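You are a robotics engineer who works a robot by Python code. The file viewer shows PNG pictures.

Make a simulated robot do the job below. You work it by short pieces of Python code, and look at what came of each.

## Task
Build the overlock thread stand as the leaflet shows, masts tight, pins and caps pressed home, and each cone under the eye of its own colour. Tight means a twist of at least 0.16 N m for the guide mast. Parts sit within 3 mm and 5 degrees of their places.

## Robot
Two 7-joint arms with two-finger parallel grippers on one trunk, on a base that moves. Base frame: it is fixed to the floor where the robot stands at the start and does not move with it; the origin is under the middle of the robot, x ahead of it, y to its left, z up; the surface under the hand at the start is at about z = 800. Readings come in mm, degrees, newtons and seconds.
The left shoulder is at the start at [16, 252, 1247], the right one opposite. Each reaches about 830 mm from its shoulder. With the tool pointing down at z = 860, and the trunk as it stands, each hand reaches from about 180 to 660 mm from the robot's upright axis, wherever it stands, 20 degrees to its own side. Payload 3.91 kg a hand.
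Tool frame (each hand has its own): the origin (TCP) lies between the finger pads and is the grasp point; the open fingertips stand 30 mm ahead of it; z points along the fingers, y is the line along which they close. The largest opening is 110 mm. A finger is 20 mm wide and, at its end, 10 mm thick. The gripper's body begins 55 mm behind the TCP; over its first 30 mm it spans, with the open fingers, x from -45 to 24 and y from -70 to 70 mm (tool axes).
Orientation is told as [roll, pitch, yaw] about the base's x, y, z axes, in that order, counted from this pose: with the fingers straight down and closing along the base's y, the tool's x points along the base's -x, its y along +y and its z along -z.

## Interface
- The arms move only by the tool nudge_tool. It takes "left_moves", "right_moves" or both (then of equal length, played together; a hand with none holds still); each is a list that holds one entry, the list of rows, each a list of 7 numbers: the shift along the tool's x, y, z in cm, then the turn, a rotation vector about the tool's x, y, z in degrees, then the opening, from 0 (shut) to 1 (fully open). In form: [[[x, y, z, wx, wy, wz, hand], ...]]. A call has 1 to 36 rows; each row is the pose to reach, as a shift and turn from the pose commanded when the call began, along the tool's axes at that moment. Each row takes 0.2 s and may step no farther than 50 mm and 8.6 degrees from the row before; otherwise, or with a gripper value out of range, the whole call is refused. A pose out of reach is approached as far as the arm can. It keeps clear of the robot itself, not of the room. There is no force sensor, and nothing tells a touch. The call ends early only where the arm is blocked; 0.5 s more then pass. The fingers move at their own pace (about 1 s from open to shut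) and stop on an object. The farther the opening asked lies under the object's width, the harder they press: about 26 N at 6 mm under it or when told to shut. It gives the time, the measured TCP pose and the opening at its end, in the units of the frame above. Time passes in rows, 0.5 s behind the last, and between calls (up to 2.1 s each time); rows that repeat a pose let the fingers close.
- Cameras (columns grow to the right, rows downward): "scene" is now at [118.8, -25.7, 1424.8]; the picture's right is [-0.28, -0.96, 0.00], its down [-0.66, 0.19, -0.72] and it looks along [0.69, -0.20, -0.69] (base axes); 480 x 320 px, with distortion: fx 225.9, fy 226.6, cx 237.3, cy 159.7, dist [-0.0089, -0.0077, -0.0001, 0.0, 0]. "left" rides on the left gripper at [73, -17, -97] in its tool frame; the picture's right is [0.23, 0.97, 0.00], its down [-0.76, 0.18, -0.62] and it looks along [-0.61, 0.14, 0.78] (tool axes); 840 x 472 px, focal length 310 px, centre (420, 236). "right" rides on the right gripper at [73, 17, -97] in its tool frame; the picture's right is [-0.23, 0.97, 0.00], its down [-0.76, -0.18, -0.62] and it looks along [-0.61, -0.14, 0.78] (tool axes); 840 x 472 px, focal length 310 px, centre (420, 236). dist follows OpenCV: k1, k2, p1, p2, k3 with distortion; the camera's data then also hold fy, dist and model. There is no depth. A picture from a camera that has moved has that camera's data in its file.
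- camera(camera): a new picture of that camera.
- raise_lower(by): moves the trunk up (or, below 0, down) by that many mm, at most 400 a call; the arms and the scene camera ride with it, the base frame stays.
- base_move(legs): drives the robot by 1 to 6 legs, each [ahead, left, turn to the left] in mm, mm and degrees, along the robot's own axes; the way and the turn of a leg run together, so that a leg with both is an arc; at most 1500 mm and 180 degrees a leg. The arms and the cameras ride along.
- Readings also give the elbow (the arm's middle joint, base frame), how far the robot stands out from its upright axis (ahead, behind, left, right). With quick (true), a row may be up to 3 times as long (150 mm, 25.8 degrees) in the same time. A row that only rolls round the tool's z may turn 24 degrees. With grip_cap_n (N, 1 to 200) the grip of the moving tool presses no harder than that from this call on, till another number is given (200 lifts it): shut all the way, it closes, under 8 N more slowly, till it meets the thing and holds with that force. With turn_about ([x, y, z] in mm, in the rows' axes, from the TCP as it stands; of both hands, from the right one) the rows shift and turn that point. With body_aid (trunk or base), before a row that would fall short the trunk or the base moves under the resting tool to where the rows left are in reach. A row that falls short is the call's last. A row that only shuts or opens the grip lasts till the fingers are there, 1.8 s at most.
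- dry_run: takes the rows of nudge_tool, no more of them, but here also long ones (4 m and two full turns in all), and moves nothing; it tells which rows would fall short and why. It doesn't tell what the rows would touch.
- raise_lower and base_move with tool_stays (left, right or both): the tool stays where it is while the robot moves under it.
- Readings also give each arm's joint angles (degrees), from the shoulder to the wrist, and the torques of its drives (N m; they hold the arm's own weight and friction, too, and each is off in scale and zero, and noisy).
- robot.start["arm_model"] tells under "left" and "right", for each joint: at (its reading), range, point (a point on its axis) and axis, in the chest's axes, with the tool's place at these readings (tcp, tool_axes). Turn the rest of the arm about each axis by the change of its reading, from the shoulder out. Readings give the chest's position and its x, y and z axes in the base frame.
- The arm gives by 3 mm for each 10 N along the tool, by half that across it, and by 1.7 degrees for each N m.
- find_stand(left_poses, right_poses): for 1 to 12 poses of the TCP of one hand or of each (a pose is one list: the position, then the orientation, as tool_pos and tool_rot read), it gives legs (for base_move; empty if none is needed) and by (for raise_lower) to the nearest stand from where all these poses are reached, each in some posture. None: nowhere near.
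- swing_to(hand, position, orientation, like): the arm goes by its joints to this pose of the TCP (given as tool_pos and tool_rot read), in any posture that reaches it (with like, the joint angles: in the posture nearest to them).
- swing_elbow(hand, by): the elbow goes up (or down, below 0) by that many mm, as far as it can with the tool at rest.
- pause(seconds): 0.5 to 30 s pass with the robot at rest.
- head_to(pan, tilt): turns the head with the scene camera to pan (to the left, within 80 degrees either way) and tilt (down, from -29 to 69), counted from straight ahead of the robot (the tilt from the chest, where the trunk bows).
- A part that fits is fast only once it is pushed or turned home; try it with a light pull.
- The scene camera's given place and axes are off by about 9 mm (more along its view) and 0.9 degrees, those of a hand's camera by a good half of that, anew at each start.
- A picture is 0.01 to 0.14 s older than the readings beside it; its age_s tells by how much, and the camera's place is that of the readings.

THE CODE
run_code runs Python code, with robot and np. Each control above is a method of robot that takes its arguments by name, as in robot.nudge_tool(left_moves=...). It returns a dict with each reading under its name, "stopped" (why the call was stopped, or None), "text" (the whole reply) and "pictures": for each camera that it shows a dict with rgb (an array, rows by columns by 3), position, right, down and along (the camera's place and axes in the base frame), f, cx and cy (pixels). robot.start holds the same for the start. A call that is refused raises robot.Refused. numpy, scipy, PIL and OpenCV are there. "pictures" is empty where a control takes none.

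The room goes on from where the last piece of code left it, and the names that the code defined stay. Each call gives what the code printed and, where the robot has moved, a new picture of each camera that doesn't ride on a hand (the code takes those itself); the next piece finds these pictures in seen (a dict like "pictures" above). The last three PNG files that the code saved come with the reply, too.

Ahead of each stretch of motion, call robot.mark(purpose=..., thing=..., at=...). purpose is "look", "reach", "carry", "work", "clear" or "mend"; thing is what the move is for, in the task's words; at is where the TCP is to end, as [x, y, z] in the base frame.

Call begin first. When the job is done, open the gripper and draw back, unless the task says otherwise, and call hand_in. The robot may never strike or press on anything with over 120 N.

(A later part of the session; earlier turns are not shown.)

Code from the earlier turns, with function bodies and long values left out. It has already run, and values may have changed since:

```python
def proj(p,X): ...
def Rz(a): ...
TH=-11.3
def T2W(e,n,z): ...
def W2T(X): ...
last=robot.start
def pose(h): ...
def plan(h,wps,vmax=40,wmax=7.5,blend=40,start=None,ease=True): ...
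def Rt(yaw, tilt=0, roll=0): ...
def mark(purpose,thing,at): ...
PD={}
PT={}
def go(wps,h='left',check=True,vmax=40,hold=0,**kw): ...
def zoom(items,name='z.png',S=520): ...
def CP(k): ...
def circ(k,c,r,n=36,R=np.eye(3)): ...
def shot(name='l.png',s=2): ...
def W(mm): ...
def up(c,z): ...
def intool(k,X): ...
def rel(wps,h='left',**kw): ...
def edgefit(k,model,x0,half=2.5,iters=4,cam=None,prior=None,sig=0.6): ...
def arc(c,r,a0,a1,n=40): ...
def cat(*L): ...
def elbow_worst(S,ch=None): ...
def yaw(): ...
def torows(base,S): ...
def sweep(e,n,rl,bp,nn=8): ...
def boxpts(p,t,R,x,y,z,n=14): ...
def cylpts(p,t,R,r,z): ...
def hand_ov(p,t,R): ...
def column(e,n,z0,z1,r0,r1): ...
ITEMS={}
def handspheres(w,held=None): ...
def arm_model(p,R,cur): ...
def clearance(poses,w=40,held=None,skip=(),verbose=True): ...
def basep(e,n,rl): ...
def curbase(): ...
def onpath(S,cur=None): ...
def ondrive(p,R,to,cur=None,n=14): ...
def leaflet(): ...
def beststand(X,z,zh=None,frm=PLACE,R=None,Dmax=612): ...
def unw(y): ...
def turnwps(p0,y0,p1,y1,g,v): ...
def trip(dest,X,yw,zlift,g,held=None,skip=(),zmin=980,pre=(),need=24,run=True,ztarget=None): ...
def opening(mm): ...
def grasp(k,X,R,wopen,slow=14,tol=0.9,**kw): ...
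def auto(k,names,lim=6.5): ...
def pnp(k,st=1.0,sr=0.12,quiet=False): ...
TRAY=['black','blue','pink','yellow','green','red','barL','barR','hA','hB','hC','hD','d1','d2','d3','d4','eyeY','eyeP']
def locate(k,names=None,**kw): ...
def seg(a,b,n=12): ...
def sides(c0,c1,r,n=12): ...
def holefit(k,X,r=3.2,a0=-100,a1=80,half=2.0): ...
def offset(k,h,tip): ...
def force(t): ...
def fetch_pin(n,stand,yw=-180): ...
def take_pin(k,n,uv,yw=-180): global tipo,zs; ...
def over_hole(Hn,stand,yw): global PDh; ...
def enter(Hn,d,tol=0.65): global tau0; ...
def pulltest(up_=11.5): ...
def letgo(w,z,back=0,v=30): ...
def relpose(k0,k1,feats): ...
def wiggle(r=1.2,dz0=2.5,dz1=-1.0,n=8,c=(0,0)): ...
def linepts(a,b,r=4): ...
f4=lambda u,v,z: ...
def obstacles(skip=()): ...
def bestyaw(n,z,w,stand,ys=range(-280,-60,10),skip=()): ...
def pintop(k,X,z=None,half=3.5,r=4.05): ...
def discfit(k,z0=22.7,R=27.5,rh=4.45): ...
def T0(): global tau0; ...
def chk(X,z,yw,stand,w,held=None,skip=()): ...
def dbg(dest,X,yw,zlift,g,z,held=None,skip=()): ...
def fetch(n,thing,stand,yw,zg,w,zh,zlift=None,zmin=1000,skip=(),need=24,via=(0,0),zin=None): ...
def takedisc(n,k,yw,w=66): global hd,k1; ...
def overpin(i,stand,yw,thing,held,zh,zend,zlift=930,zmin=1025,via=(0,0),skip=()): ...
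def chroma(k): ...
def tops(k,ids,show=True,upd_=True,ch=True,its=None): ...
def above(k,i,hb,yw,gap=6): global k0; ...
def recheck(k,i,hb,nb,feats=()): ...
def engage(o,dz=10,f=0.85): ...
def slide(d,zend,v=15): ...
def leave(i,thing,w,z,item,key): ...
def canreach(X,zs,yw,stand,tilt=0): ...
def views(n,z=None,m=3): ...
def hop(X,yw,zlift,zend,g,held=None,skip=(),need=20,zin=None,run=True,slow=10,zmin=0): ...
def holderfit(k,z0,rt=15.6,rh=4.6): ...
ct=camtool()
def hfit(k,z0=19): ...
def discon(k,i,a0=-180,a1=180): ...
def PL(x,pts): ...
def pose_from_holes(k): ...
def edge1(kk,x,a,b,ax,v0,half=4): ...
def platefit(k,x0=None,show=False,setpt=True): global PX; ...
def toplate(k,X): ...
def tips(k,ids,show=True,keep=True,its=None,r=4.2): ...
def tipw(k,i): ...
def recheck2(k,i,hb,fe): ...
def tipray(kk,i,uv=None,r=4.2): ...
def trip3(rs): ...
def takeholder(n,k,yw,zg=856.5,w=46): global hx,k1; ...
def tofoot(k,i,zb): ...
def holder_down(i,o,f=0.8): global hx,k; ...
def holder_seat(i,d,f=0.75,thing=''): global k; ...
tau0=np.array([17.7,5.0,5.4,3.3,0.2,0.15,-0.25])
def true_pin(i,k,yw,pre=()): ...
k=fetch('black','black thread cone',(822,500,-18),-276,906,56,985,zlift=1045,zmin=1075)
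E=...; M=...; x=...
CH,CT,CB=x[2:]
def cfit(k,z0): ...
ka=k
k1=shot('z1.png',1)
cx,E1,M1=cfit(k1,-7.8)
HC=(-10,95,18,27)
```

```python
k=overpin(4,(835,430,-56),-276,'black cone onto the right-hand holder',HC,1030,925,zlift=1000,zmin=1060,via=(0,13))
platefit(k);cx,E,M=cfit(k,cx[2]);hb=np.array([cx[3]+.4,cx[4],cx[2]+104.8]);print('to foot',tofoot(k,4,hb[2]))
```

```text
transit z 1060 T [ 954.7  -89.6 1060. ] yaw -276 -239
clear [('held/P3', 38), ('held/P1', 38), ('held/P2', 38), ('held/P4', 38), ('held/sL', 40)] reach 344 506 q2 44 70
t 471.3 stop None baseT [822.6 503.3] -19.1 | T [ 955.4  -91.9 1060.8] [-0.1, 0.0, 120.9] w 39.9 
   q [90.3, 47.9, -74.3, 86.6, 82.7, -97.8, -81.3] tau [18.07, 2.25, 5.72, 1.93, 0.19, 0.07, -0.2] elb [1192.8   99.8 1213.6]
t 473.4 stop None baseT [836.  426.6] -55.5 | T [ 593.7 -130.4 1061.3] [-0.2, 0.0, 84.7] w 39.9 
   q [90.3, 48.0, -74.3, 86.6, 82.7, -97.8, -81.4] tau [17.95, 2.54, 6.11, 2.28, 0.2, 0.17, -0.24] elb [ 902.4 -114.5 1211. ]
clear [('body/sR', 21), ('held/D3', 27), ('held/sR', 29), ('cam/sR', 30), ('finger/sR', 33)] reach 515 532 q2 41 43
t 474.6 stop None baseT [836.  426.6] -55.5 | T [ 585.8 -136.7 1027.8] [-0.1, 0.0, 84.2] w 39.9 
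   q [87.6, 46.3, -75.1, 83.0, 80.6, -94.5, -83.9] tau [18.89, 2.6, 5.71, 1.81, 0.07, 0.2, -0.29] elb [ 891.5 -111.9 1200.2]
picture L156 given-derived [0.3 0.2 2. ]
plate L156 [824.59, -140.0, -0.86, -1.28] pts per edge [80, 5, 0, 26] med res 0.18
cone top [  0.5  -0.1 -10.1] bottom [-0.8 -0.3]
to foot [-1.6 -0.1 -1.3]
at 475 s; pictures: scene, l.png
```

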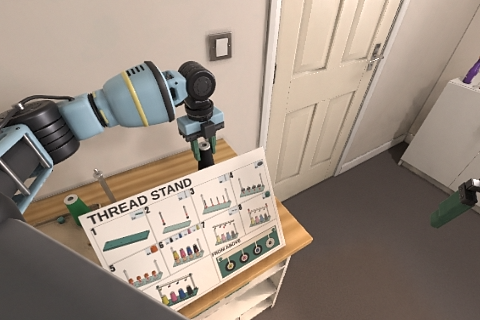

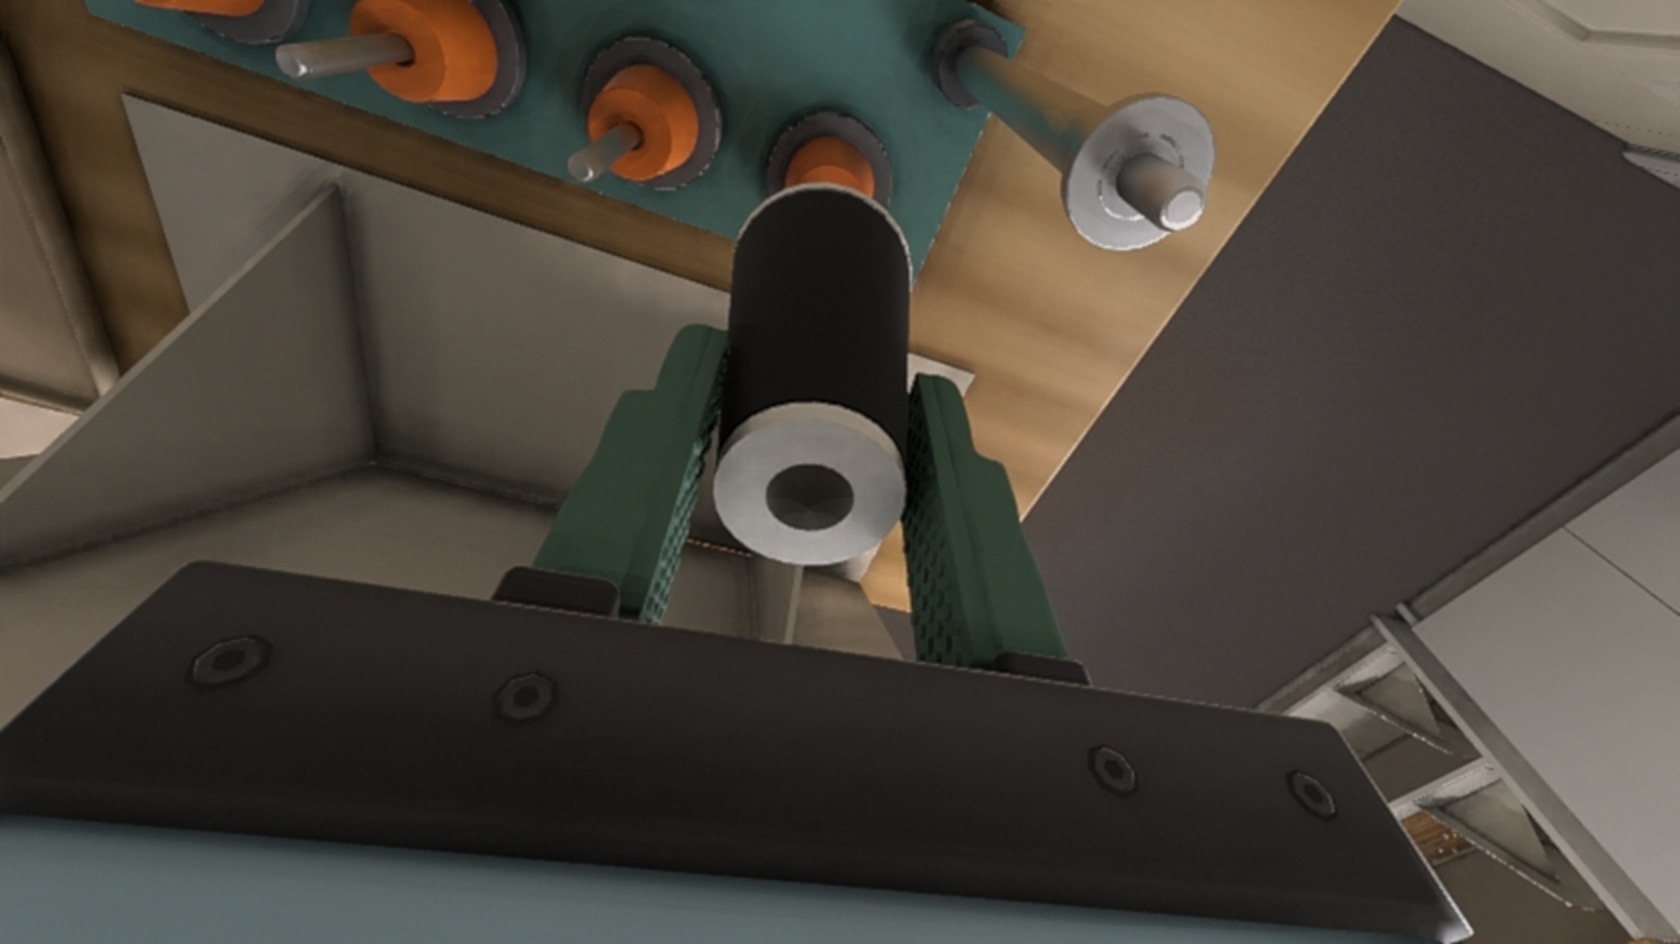

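```python
def cone_down(i,zb=850):
    global k,cx,hb
    d=tofoot(k,i,hb[2]);z=pose('left')[0][2]+PD[k][2]-hb[2];dz=zb-z
    rel([((.8*d[0],.8*d[1],-15),0.0,12),((.8*d[0],.8*d[1],dz+16),0.0,22),((.8*d[0],.8*d[1],dz),0.0,8)])
    k=shot();platefit(k);x,E,M=cfit(k,cx[2]);hb=np.array([x[3]+.4,x[4],cx[2]+104.8]);d=tofoot(k,i,hb[2]);print('to foot',d);return d
d=cone_down(4)
```

```text
t 476.5 stop None baseT [836.  426.6] -55.5 | T [ 582.3 -137.7  945. ] [-0.1, 0.0, 84.2] w 39.9 
   q [79.8, 44.4, -76.7, 79.2, 75.9, -86.0, -85.6] tau [19.76, 3.04, 5.66, 2.16, 0.12, 0.22, -0.18] elb [ 887.1  -99.5 1163.9]
picture L157 given-derived [ 2.3 -0.6  0.8]
plate L157 [822.3, -140.75, -0.78, -0.04] pts per edge [61, 7, 0, 29] med res 0.13
cone top [ 0.2 -0.1 -9.7] bottom [ 0.5 -1.2]
to foot [-1.4  0.9 -0. ]
at 477 s; pictures: scene, l.png
```

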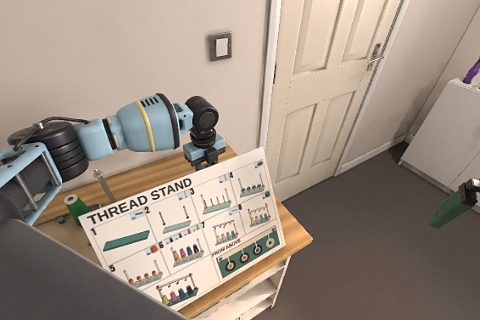

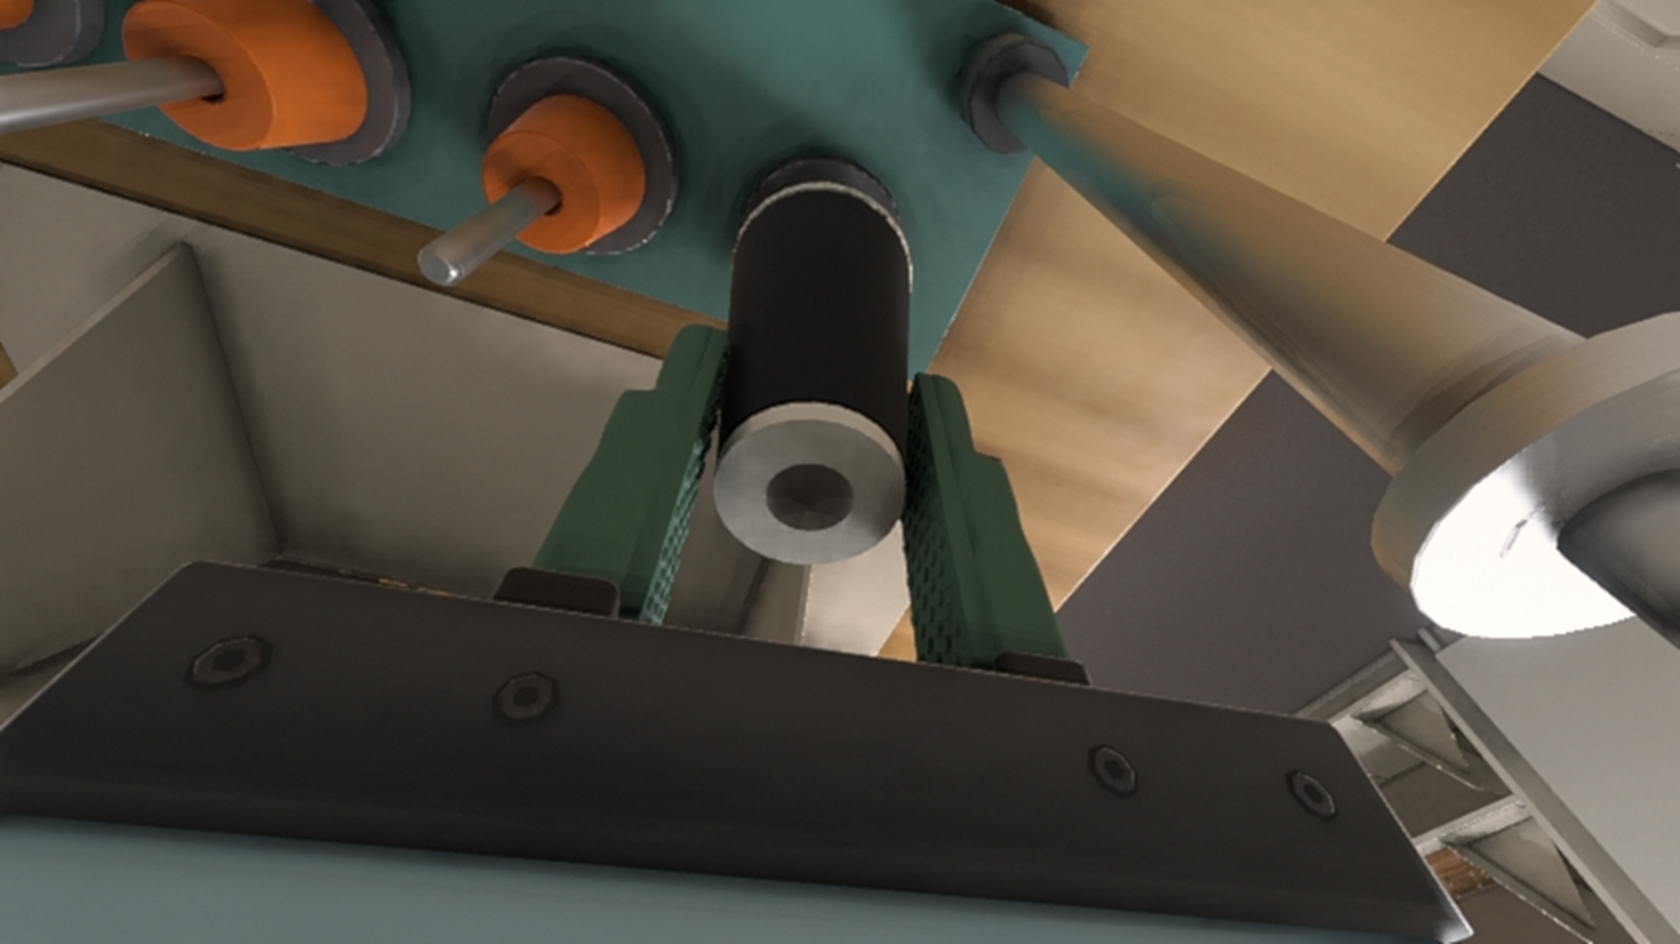

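```python
T0()
rel([((-0.5,0,-14),0.0,7),((-0.5,0,-21),0.0,3.5)]);print(force(tau0))
k=shot();platefit(k);x,E,M=cfit(k,cx[2]);print('bottom z',pose('left')[0][2]+PD[k][2]-x[2]-104.8)
```

```text
t 478.0 stop None baseT [836.  426.6] -55.5 | T [ 582.9 -137.6  923.9] [-0.1, 0.0, 84.2] w 39.9 
   q [78.0, 43.5, -77.1, 77.5, 74.9, -84.0, -86.2] tau [18.66, 3.67, 5.34, 2.24, 0.07, 0.2, -0.24] elb [ 886.8 -101.2 1152.7]
[ 0.4 -0.3 -1.6]
picture L158 given-derived [ 1.3  0.9 -0.1]
plate L158 [824.09, -140.72, -0.78, -0.71] pts per edge [43, 7, 0, 26] med res 0.13
cone top [ 0.3 -0.1 -9.8] bottom [ 0.5 -1.1]
bottom z 829.5646086740792
at 478 s; pictures: scene, l.png
```

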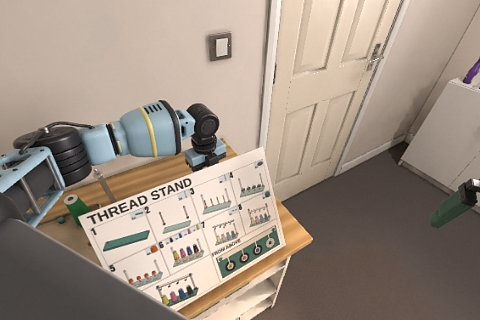

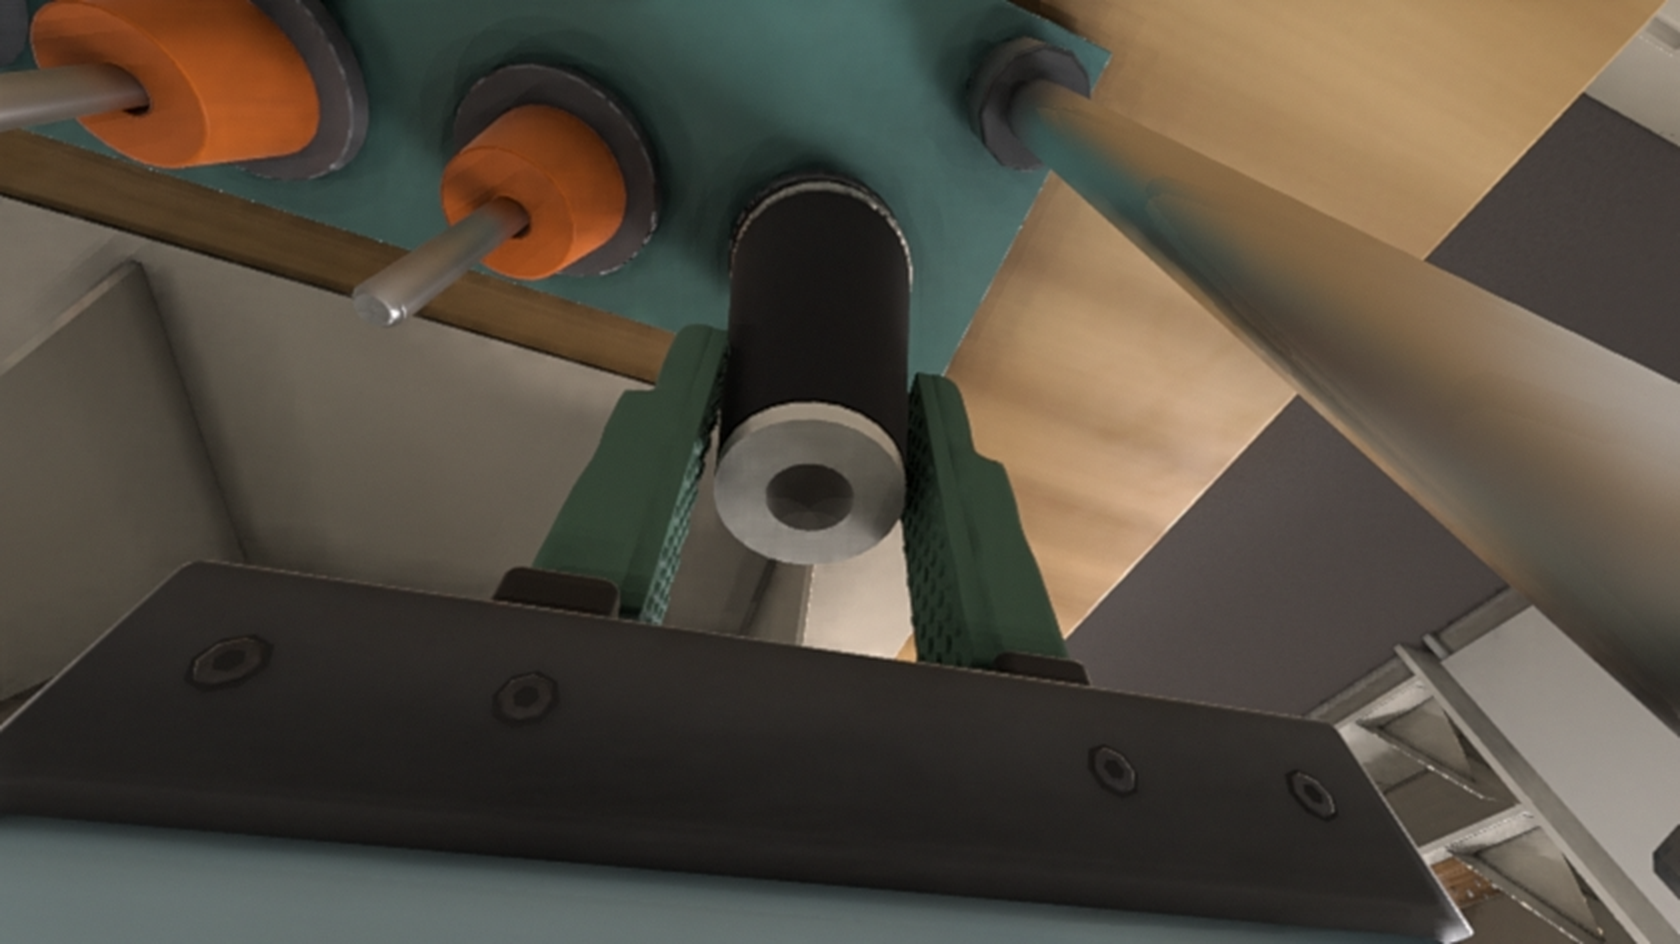

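```python
def conetop(k,i,z=934.2):
    X=up(PT['H%d'%i],z)
    x,E,M=edgefit(k,lambda x:cat(arc(x,CH,0,350,36),arc(x,CT,0,350,48)),X,half=4,iters=6,prior=lambda y:[(y[2]-z)/2])
    print('cone',i,'top off the foot axis',np.round(toplate(k,x)[:2]-[-80*(i-1),0],1),'z',round(x[2],1));return x,E,M
def cone_leave(i,thing,z=1010,settle=1.5):
    global k
    mark('clear',thing,up(PT['H%d'%i],z));p,R=pose('left')
    go([(p+[0,0,-settle],R,0.0,2),(p+[0,0,-settle+.1],R,W(56),3),(p+[0,0,-settle+.3],R,W(56),0.2),(up(p,z),R,W(56),30)])
    ITEMS['C%d'%i]=np.array([*W2T(PT['H%d'%i])[:2],820,935,27.5,17.5])
    k=shot();platefit(k);x,E,M=conetop(k,i);zoom([(k,*proj(CP(k),x-[0,0,40]),70,[E,M,circ(k,up(PT['H%d'%i],829.4),27.5)])])
cone_leave(4,'black cone')
```

```text
t 480.1 stop None baseT [836.1 426.6] -55.5 | T [ 583.2 -137.  1010. ] [-0.1, 0.0, 84.2] w 55.6 
   q [85.8, 46.0, -75.3, 82.4, 79.4, -92.8, -84.2] tau [20.08, 2.56, 6.02, 2.14, 0.26, 0.12, -0.24] elb [ 891.2 -108.4 1191.8]
picture L159 given-derived [ 0.4 -1.4  0.3]
plate L159 [823.06, -139.6, -0.73, -0.6] pts per edge [84, 6, 0, 31] med res 0.18
cone 4 top off the foot axis [-1.1  0.7] z 932.9
at 480 s; pictures: scene, l.png, z.png
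```

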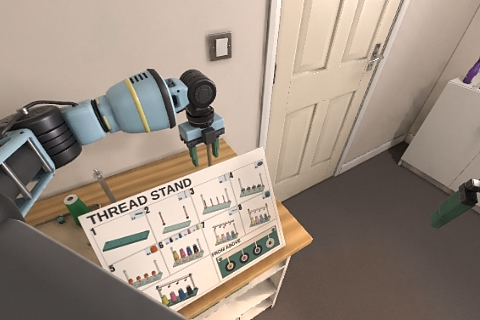

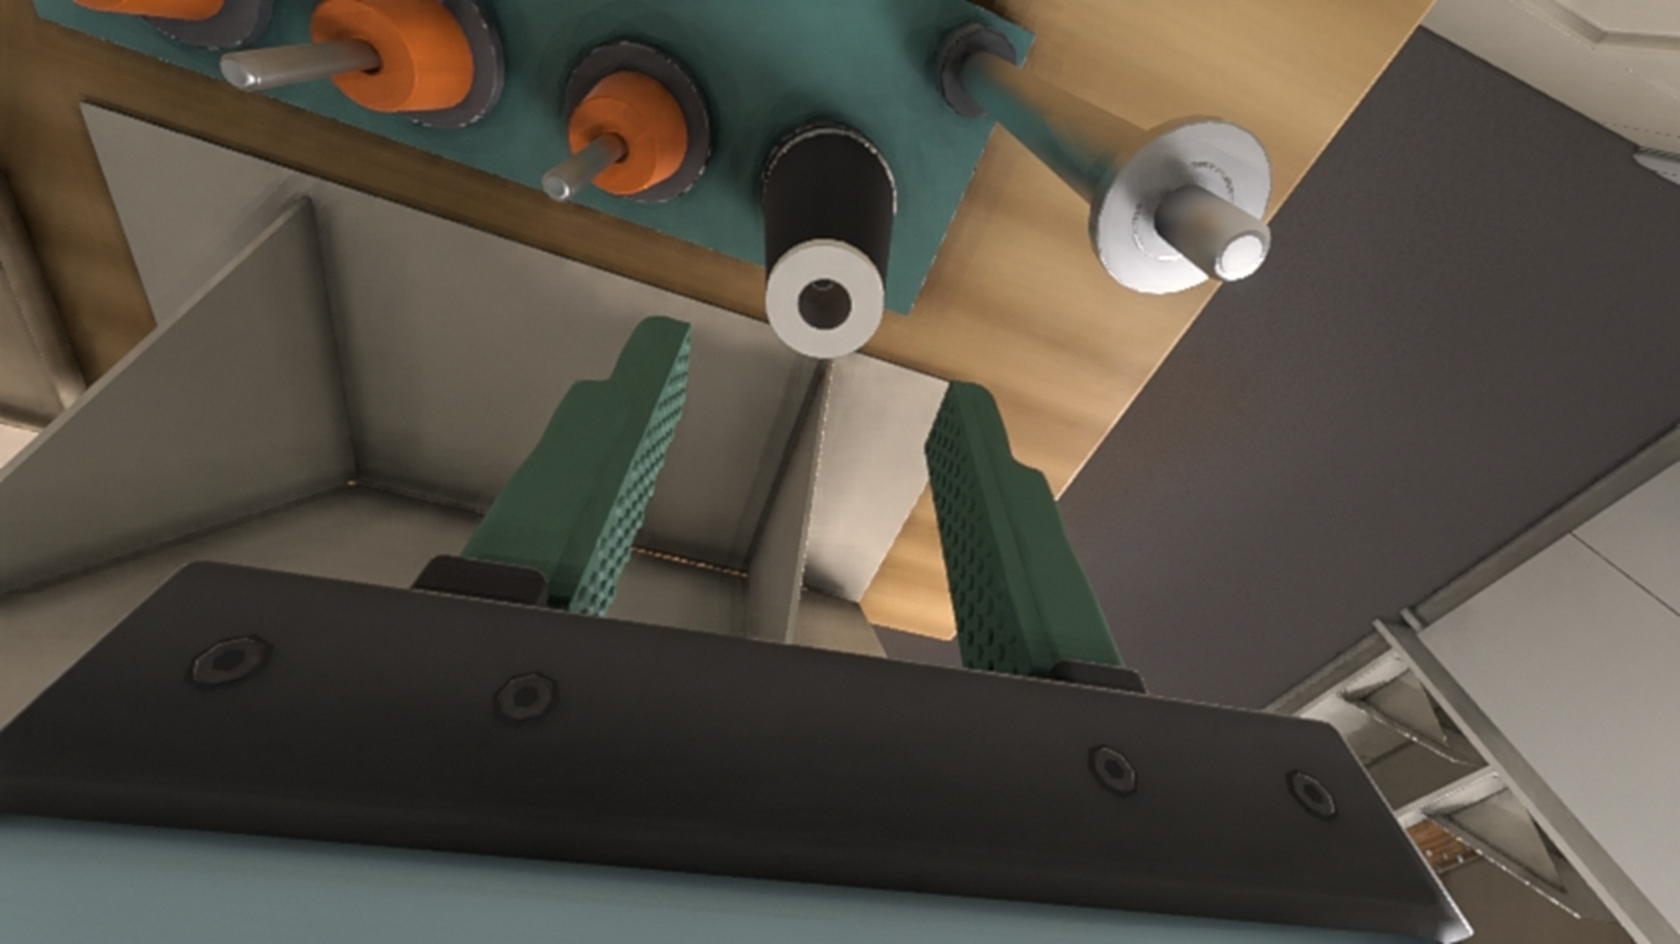

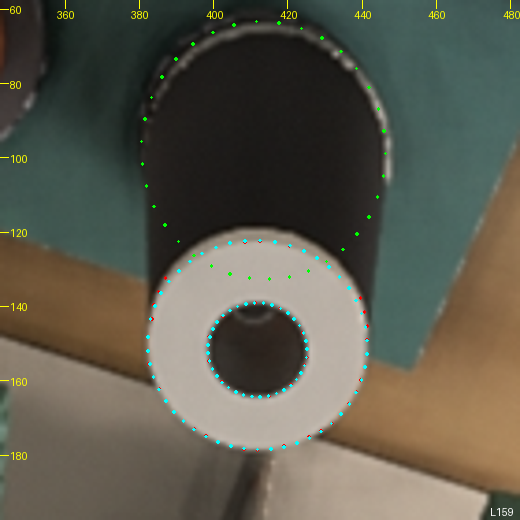

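```python
here=(836,427,-55.5)
for n,z,yw in (('blue',904,-270),('blue',904,-250),('H3',924,-270),('pink',904,-270),('pink',904,-240),('H2',924,-268)):
    print(n,yw,end=' ');chk(PT[n],z,yw,here,56,None,[n,'P'+n[1],'D'+n[1]]);canreach(PT[n],[1060,1000,950,z],yw,here)
hop(PT['blue'],-260,1050,985,W(56),zin=1010,run=False,need=28)
```

```text
blue -270 clear [('finger/pink', 47), ('body/pink', 63), ('finger/green', 68), ('body/green', 77), ('body-/pink', 86)] reach 381 411 q2 116 118
(836, 427, -55.5) -270 every row is in reach
blue -250 clear [('finger/pink', 51), ('finger/slat1', 60), ('finger/green', 62), ('body/pink', 64), ('body/green', 72)] reach 381 411 q2 116 118
(836, 427, -55.5) -250 every row is in reach
H3 -270 clear [('finger/C4', 13), ('finger/P2', 32), ('body/C4', 45), ('body-/C4', 53), ('body/sR', 59)] reach 461 480 q2 55 57
(836, 427, -55.5) -270 every row is in reach
pink -270 clear [('finger/blue', 47), ('body/blue', 63), ('body-/blue', 76), ('finger/slat2', 78), ('cam/red', 104)] reach 416 443 q2 128 130
(836, 427, -55.5) -270 every row is in reach
pink -240 clear [('finger/blue', 55), ('body-/blue', 66), ('body/blue', 67), ('finger/slat2', 82), ('cam/red', 98)] reach 416 443 q2 128 130
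(836, 427, -55.5) -240 every row is in reach
H2 -268 clear [('finger/P3', 29), ('finger/P1', 32), ('cam/sL', 45), ('forearm/leaflet', 59), ('body-/leaflet', 62)] reach 414 435 q2 69 70
(836, 427, -55.5) -268 every row is in reach
hop z 1070 15
clear [('finger/sL', 32), ('finger/sR', 56), ('finger/blue', 74), ('body-/leaflet', 82), ('finger/leaflet', 94)] reach 368 490 q2 49 117
at 480 s; pictures: scene
```

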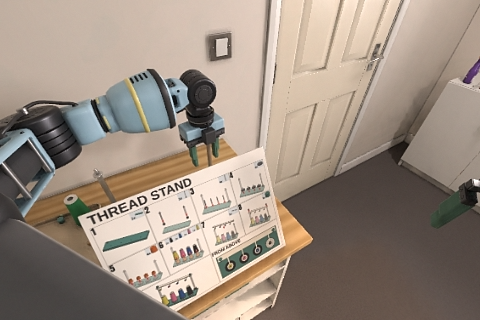

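```python
def path(pts,g,held=None,skip=(),need=20,run=True,**kw):
    """pts: (e,n,z,yaw,speed) in table axes"""
    p,R=pose('left');y=unw(yaw());wps=[]
    for e,n,z,yw,v in pts:
        q=T2W(e,n,z);wps+=turnwps(p,y,q,yw,g,v) if abs(yw-y)>3 else [(q,Rt(yw),g,v)];p=q;y=yw
    S=plan('left',wps);c=clearance(onpath(S),g*110 if not held else 2*held[2]-12,held,skip)
    if c<need: raise RuntimeError('tight')
    if run: return go(wps,**kw)
def TT(n): return W2T(PT[n])[:2]
mark('reach','blue thread cone',up(PT['blue'],904))
path([(640,-128,1022,-274,35),(760,-120,1025,-270,42),(900,-120,1025,-262,42),(1000,-148,1015,-257,40),(*TT('blue'),1000,-255,25),(*TT('blue'),985,-255,10)],W(56))
k=shot();locate(k);print(intool(k,PT['blue']))
```

```text
clear [('finger/sR', 34), ('finger/sL', 46), ('body-/leaflet', 46), ('finger/blue', 49), ('body/sR', 54)] reach 339 508 q2 45 117
t 483.6 stop None baseT [836.  426.6] -55.5 | T [1044.8 -164.1  982.6] [0.3, -0.1, 104.6] w 55.6 
   q [75.1, 119.4, -90.7, 116.3, 91.4, -63.9, -102.3] tau [-0.52, 7.2, 5.03, 0.97, 0.07, 0.28, -0.19] elb [1244.7   30.2 1304. ]
picture L160 given-derived [ 0.9  0.8 -0.1]
pnp L160 ['blue', 'green', 'barR', 'eyeY', 'eyeP'] [-1.85, 1.13, 0.69, -0.01, -0.05, -0.09] maxres 0.18
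[-0.2 -0.8 71.5]
at 484 s; pictures: scene, l.png
```

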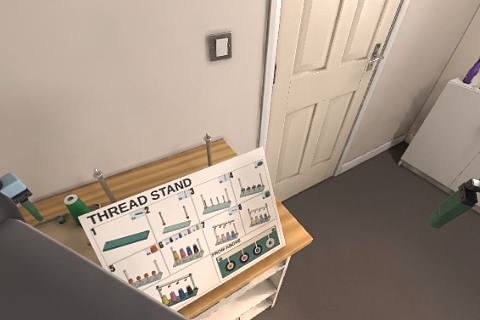

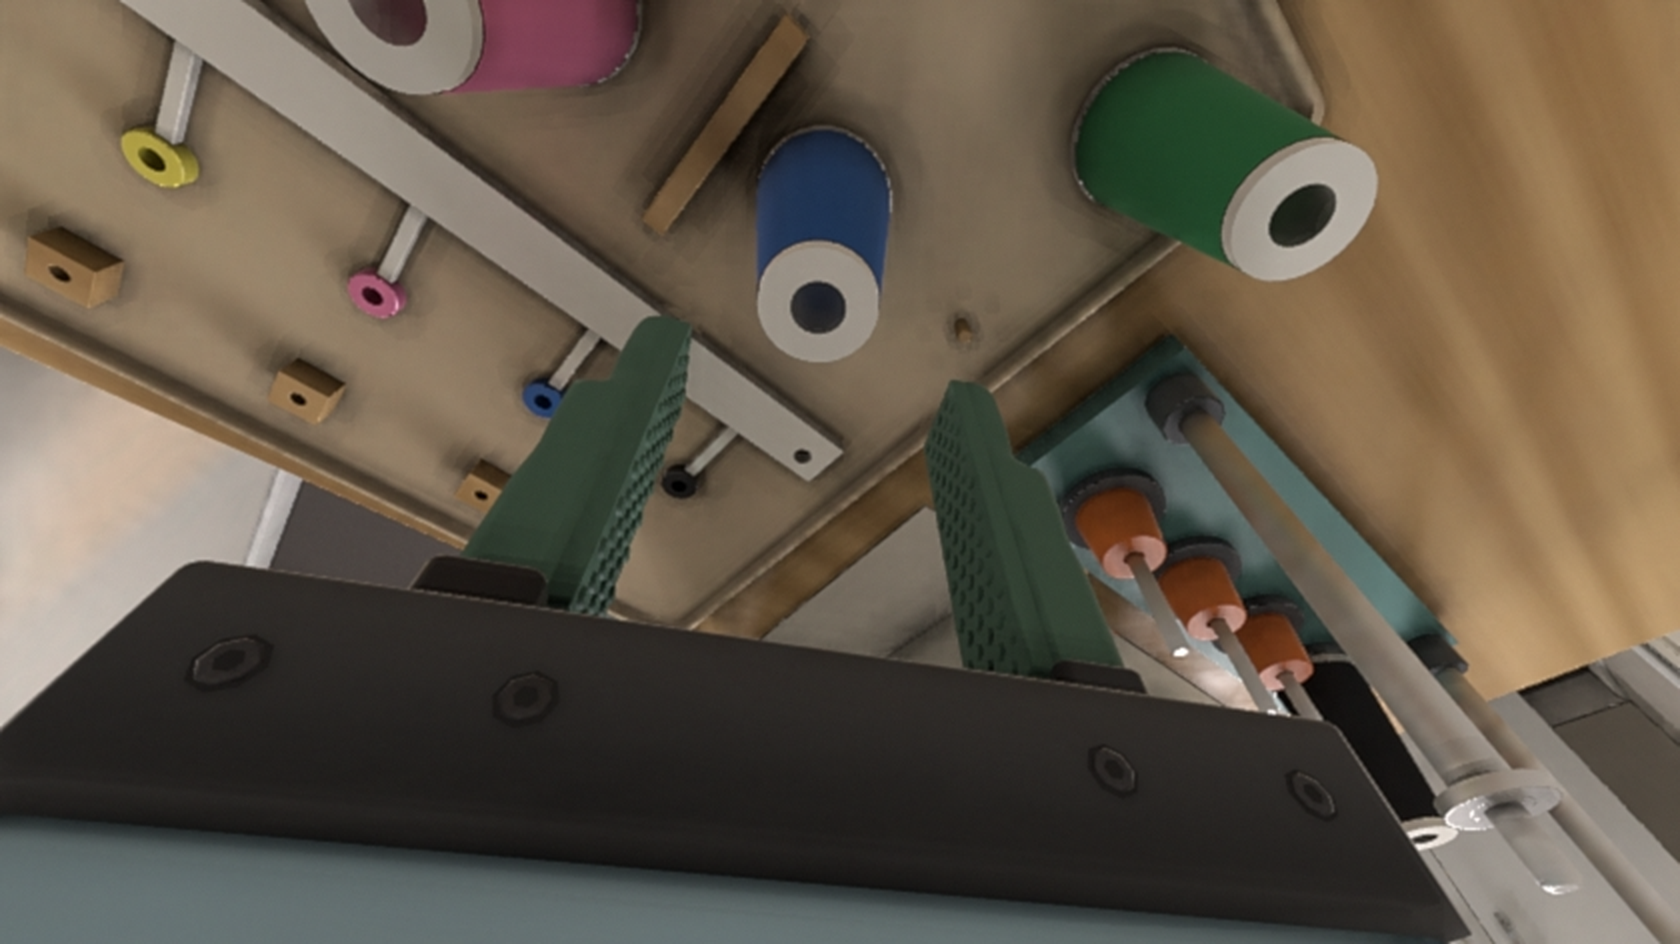

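```python
def takecone(n,k,yw,w=56):
    global k1,cx
    grasp(k,up(PT[n],903),Rt(yw),w)
    k1=shot('z1.png',1);cx,E1,M1=cfit(k1,-9)
    if not 37<last['left_width']<44 or np.linalg.norm(cx[:2])>4: raise RuntimeError('grip?')
    del ITEMS[n];TRAY.remove(n)
def cone_over(i):
    global k,cx,hb
    k=shot();platefit(k);cx,E,M=cfit(k,cx[2]);hb=np.array([cx[3]+.4,cx[4],cx[2]+104.8]);print('to foot',tofoot(k,i,hb[2]));zoom([(k,408,195,115,[E,M])])
takecone('blue',k,-255)
mark('carry','blue cone onto the second holder from the right',up(PT['H3'],925))
path([(*TT('blue'),950,-255,25),(1020,-150,1020,-256,38),(930,-122,1052,-260,42),(800,-120,1055,-265,42),(700,-130,1052,-269,38),(*TT('H3'),1045,-270,22),(*TT('H3'),1032,-270,10)],0.0,HC,need=14)
cone_over(3)
```

```text
t 485.4 stop None baseT [836.  426.6] -55.5 | T [1044.1 -162.4  904.1] [0.0, 0.2, 105.0] w 55.6 
   q [73.4, 111.8, -102.1, 111.5, 85.1, -51.6, -97.9] tau [0.53, 8.15, 4.21, 1.25, 0.14, 0.15, -0.21] elb [1223.2   -3.9 1285.4]
off in tool [ 1.6 -0.4  1.8]
t 486.2 stop None baseT [836.  426.6] -55.5 | T [1044.  -162.3  904. ] [0.0, 0.2, 105.0] w 39.8 
   q [73.4, 111.8, -102.1, 111.5, 85.1, -51.5, -97.9] tau [1.09, 9.0, 4.1, 0.96, 0.21, 0.18, -0.18] elb [1223.2   -3.9 1285.4]
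picture L161 given-derived [-0.3 -1.1 -0.3]
cone top [ 0.7  0.  -8.3] bottom [ 0.4 -1.5]
clear [('held/P3', 10), ('held/slat1', 16), ('held/P2', 32), ('held/P1', 36), ('held/sL', 44)] reach 335 462 q2 56 117
Traceback (most recent call last):
  File "code210", line 12, in <module>
    path([(*TT('blue'),950,-255,25),(1020,-150,1020,-256,38),(930,-122,1052,-260,42),(800,-120,1055,-265,42),(700,-130,1052,-269,38),(*TT('H3'),1045,-270,22),(*TT('H3'),1032,-270,10)],0.0,HC,need=14)
    ~~~~^^^^^^^^^^^^^^^^^^^^^^^^^^^^^^^^^^^^^^^^^^^^^^^^^^^^^^^^^^^^^^^^^^^^^^^^^^^^^^^^^^^^^^^^^^^^^^^^^^^^^^^^^^^^^^^^^^^^^^^^^^^^^^^^^^^^^^^^^^^^^^^^^^^^^^^^^^^^^^^^^^^^^^^^^^^^^^^^^^^^^^^^^^^^^^^
  File "code209", line 7, in path
    if c<need: raise RuntimeError('tight')
               ^^^^^^^^^^^^^^^^^^^^^^^^^^^
RuntimeError: tight
at 486 s; pictures: scene, z1.png
```

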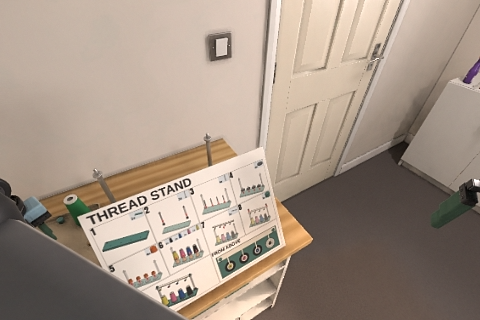

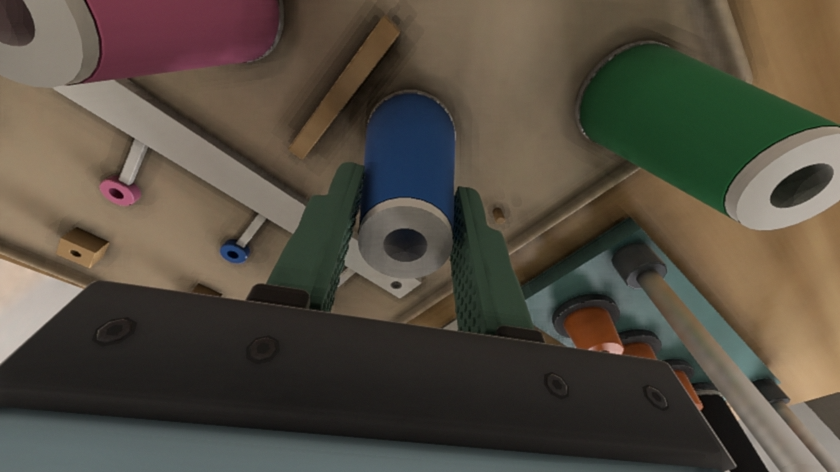

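```python
path([(*TT('blue'),950,-255,25),(1020,-150,1020,-256,38),(930,-122,1052,-260,42),(800,-120,1055,-265,42),(700,-130,1055,-269,38),(*TT('H3'),1048,-270,22),(*TT('H3'),1034,-270,10)],0.0,HC,skip=['P3'],need=14)
cone_over(3)
```

```text
clear [('held/slat1', 16), ('held/P2', 34), ('held/C4', 35), ('held/P1', 36), ('held/sL', 44)] reach 334 462 q2 56 117
t 490.0 stop None baseT [836.  426.6] -55.5 | T [ 662.4 -140.3 1032.2] [0.0, -0.2, 90.4] w 39.8 
   q [82.7, 59.6, -70.0, 97.9, 81.8, -95.4, -76.6] tau [15.79, 3.39, 6.4, 1.6, 0.23, 0.15, -0.27] elb [ 969.6 -120.4 1196. ]
picture L162 given-derived [ 1.3 -1.6  0.1]
plate L162 [824.36, -140.12, -0.76, 0.03] pts per edge [65, 37, 0, 17] med res 0.18
cone top [ 0.9 -0.1 -8.5] bottom [-0.1 -0.4]
to foot [1.6 2.2 0. ]
at 490 s; pictures: scene, l.png, z.png
```

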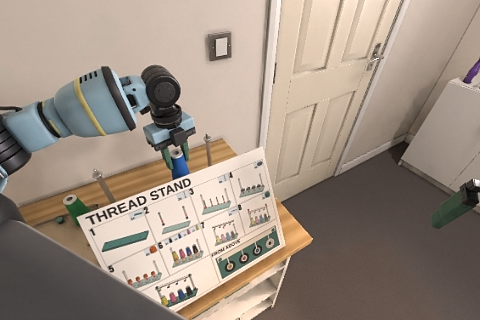

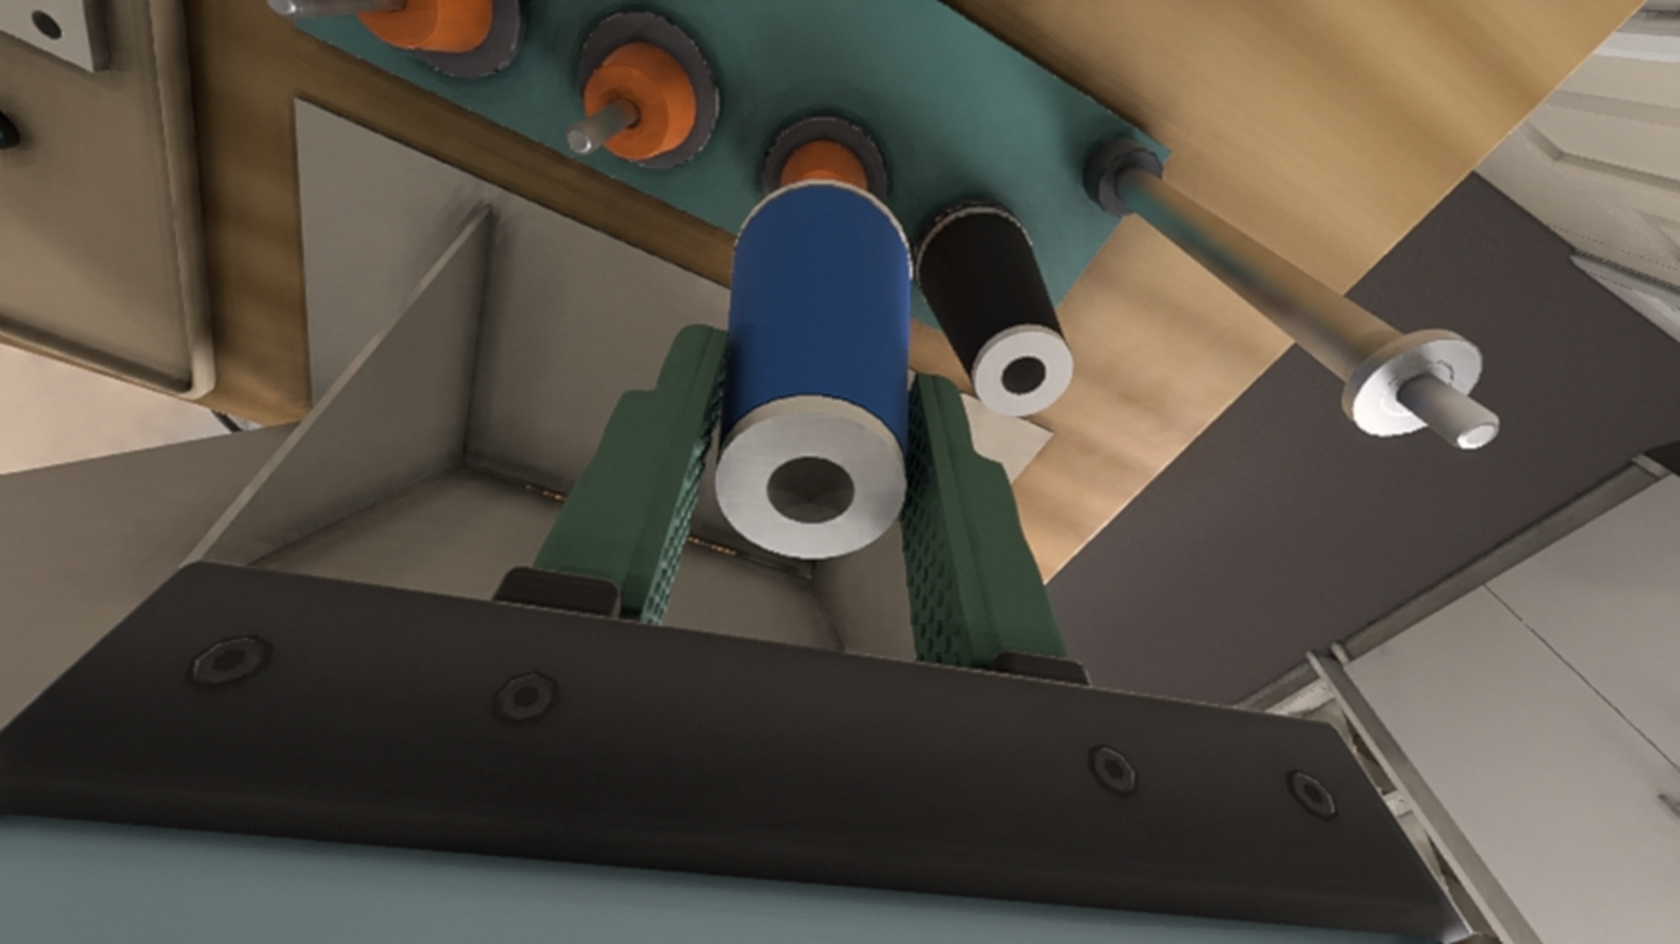

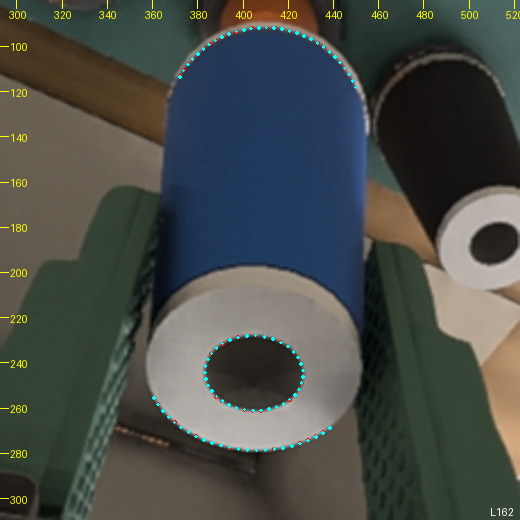

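```python
def cone_down(i,zb=850):
    global k
    d=tofoot(k,i,hb[2]);z=pose('left')[0][2]+PD[k][2]-hb[2];dz=zb-z
    rel([((.85*d[0],.85*d[1],-15),0.0,12),((.85*d[0],.85*d[1],dz+16),0.0,22),((.85*d[0],.85*d[1],dz),0.0,8)])
    k=shot('z0.png',1);platefit(k);x,E,M=cfit(k,cx[2]);d=tofoot(k,i,hb[2]);print('to foot',d)
    if abs(x[2]-cx[2])>1.5 or np.linalg.norm(x[:2]-cx[:2])>1.5 or np.linalg.norm(d[:2])>3.5: raise RuntimeError('look')
    z=pose('left')[0][2]+PD[k][2]-hb[2];dz=829.3-z;T0();f=.65
    rel([((f*d[0],f*d[1],-7),0.0,5),((f*d[0],f*d[1],dz+7),0.0,7),((f*d[0],f*d[1],dz),0.0,3.5)]);F=force(tau0);print('force',F)
    k=shot('z0.png',1);platefit(k);x,E,M=cfit(k,cx[2]);zb=pose('left')[0][2]+PD[k][2]-x[2]-104.8;print('bottom z',zb,'to foot',tofoot(k,i,hb[2]))
    if zb>832: raise RuntimeError('high')
hb[0]=0.5
cone_down(3)
cone_leave(3,'blue cone')
conetop(k,4);
```

```text
t 492.0 stop None baseT [836.  426.6] -55.5 | T [ 663.5 -139.5  947.9] [0.0, -0.2, 90.4] w 39.8 
   q [74.3, 58.3, -72.6, 95.3, 76.1, -85.8, -77.6] tau [16.21, 5.05, 6.23, 1.85, 0.16, 0.17, -0.28] elb [ 970.6 -115.7 1165.3]
picture L163 given-derived [ 1.7  0.1 -0.1]
plate L163 [823.79, -141.11, -0.77, 0.91] pts per edge [58, 38, 0, 15] med res 0.14
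cone top [ 0.9 -0.1 -8.5] bottom [ 1.5 -0.5]
to foot [-0.1  0.6  0.9]
t 493.3 stop None baseT [836.  426.6] -55.5 | T [ 663.6 -137.9  926.1] [0.0, -0.2, 90.4] w 39.8 
   q [72.9, 57.3, -74.9, 93.3, 75.3, -82.7, -78.0] tau [15.56, 5.25, 5.96, 2.28, 0.11, 0.22, -0.3] elb [ 966.4 -110.6 1162.6]
force [-0.   0.  -1.1]
picture L164 given-derived [-0.  -0.5  1.1]
plate L164 [823.98, -140.19, -0.79, -0.04] pts per edge [46, 38, 0, 15] med res 0.23
cone top [ 0.8 -0.  -8.4] bottom [ 1.3 -0.6]
bottom z 829.7296751256259 to foot [-0.  0. -0.]
t 495.3 stop None baseT [836.  426.6] -55.5 | T [ 661.2 -137.3 1011. ] [0.1, -0.2, 90.4] w 55.8 
   q [79.5, 59.1, -70.4, 97.4, 80.0, -92.8, -76.6] tau [15.79, 3.89, 5.63, 1.47, 0.1, 0.08, -0.26] elb [ 969.  -115.3 1190. ]
picture L165 given-derived [ 1.1 -0.2 -1.3]
plate L165 [823.43, -139.64, -0.69, 0.76] pts per edge [77, 35, 0, 16] med res 0.14
cone 3 top off the foot axis [0.3 0.1] z 932.9
cone 4 top off the foot axis [-2.6  1.6] z 931.0
at 495 s; pictures: scene, z0.png, l.png, z.png
```

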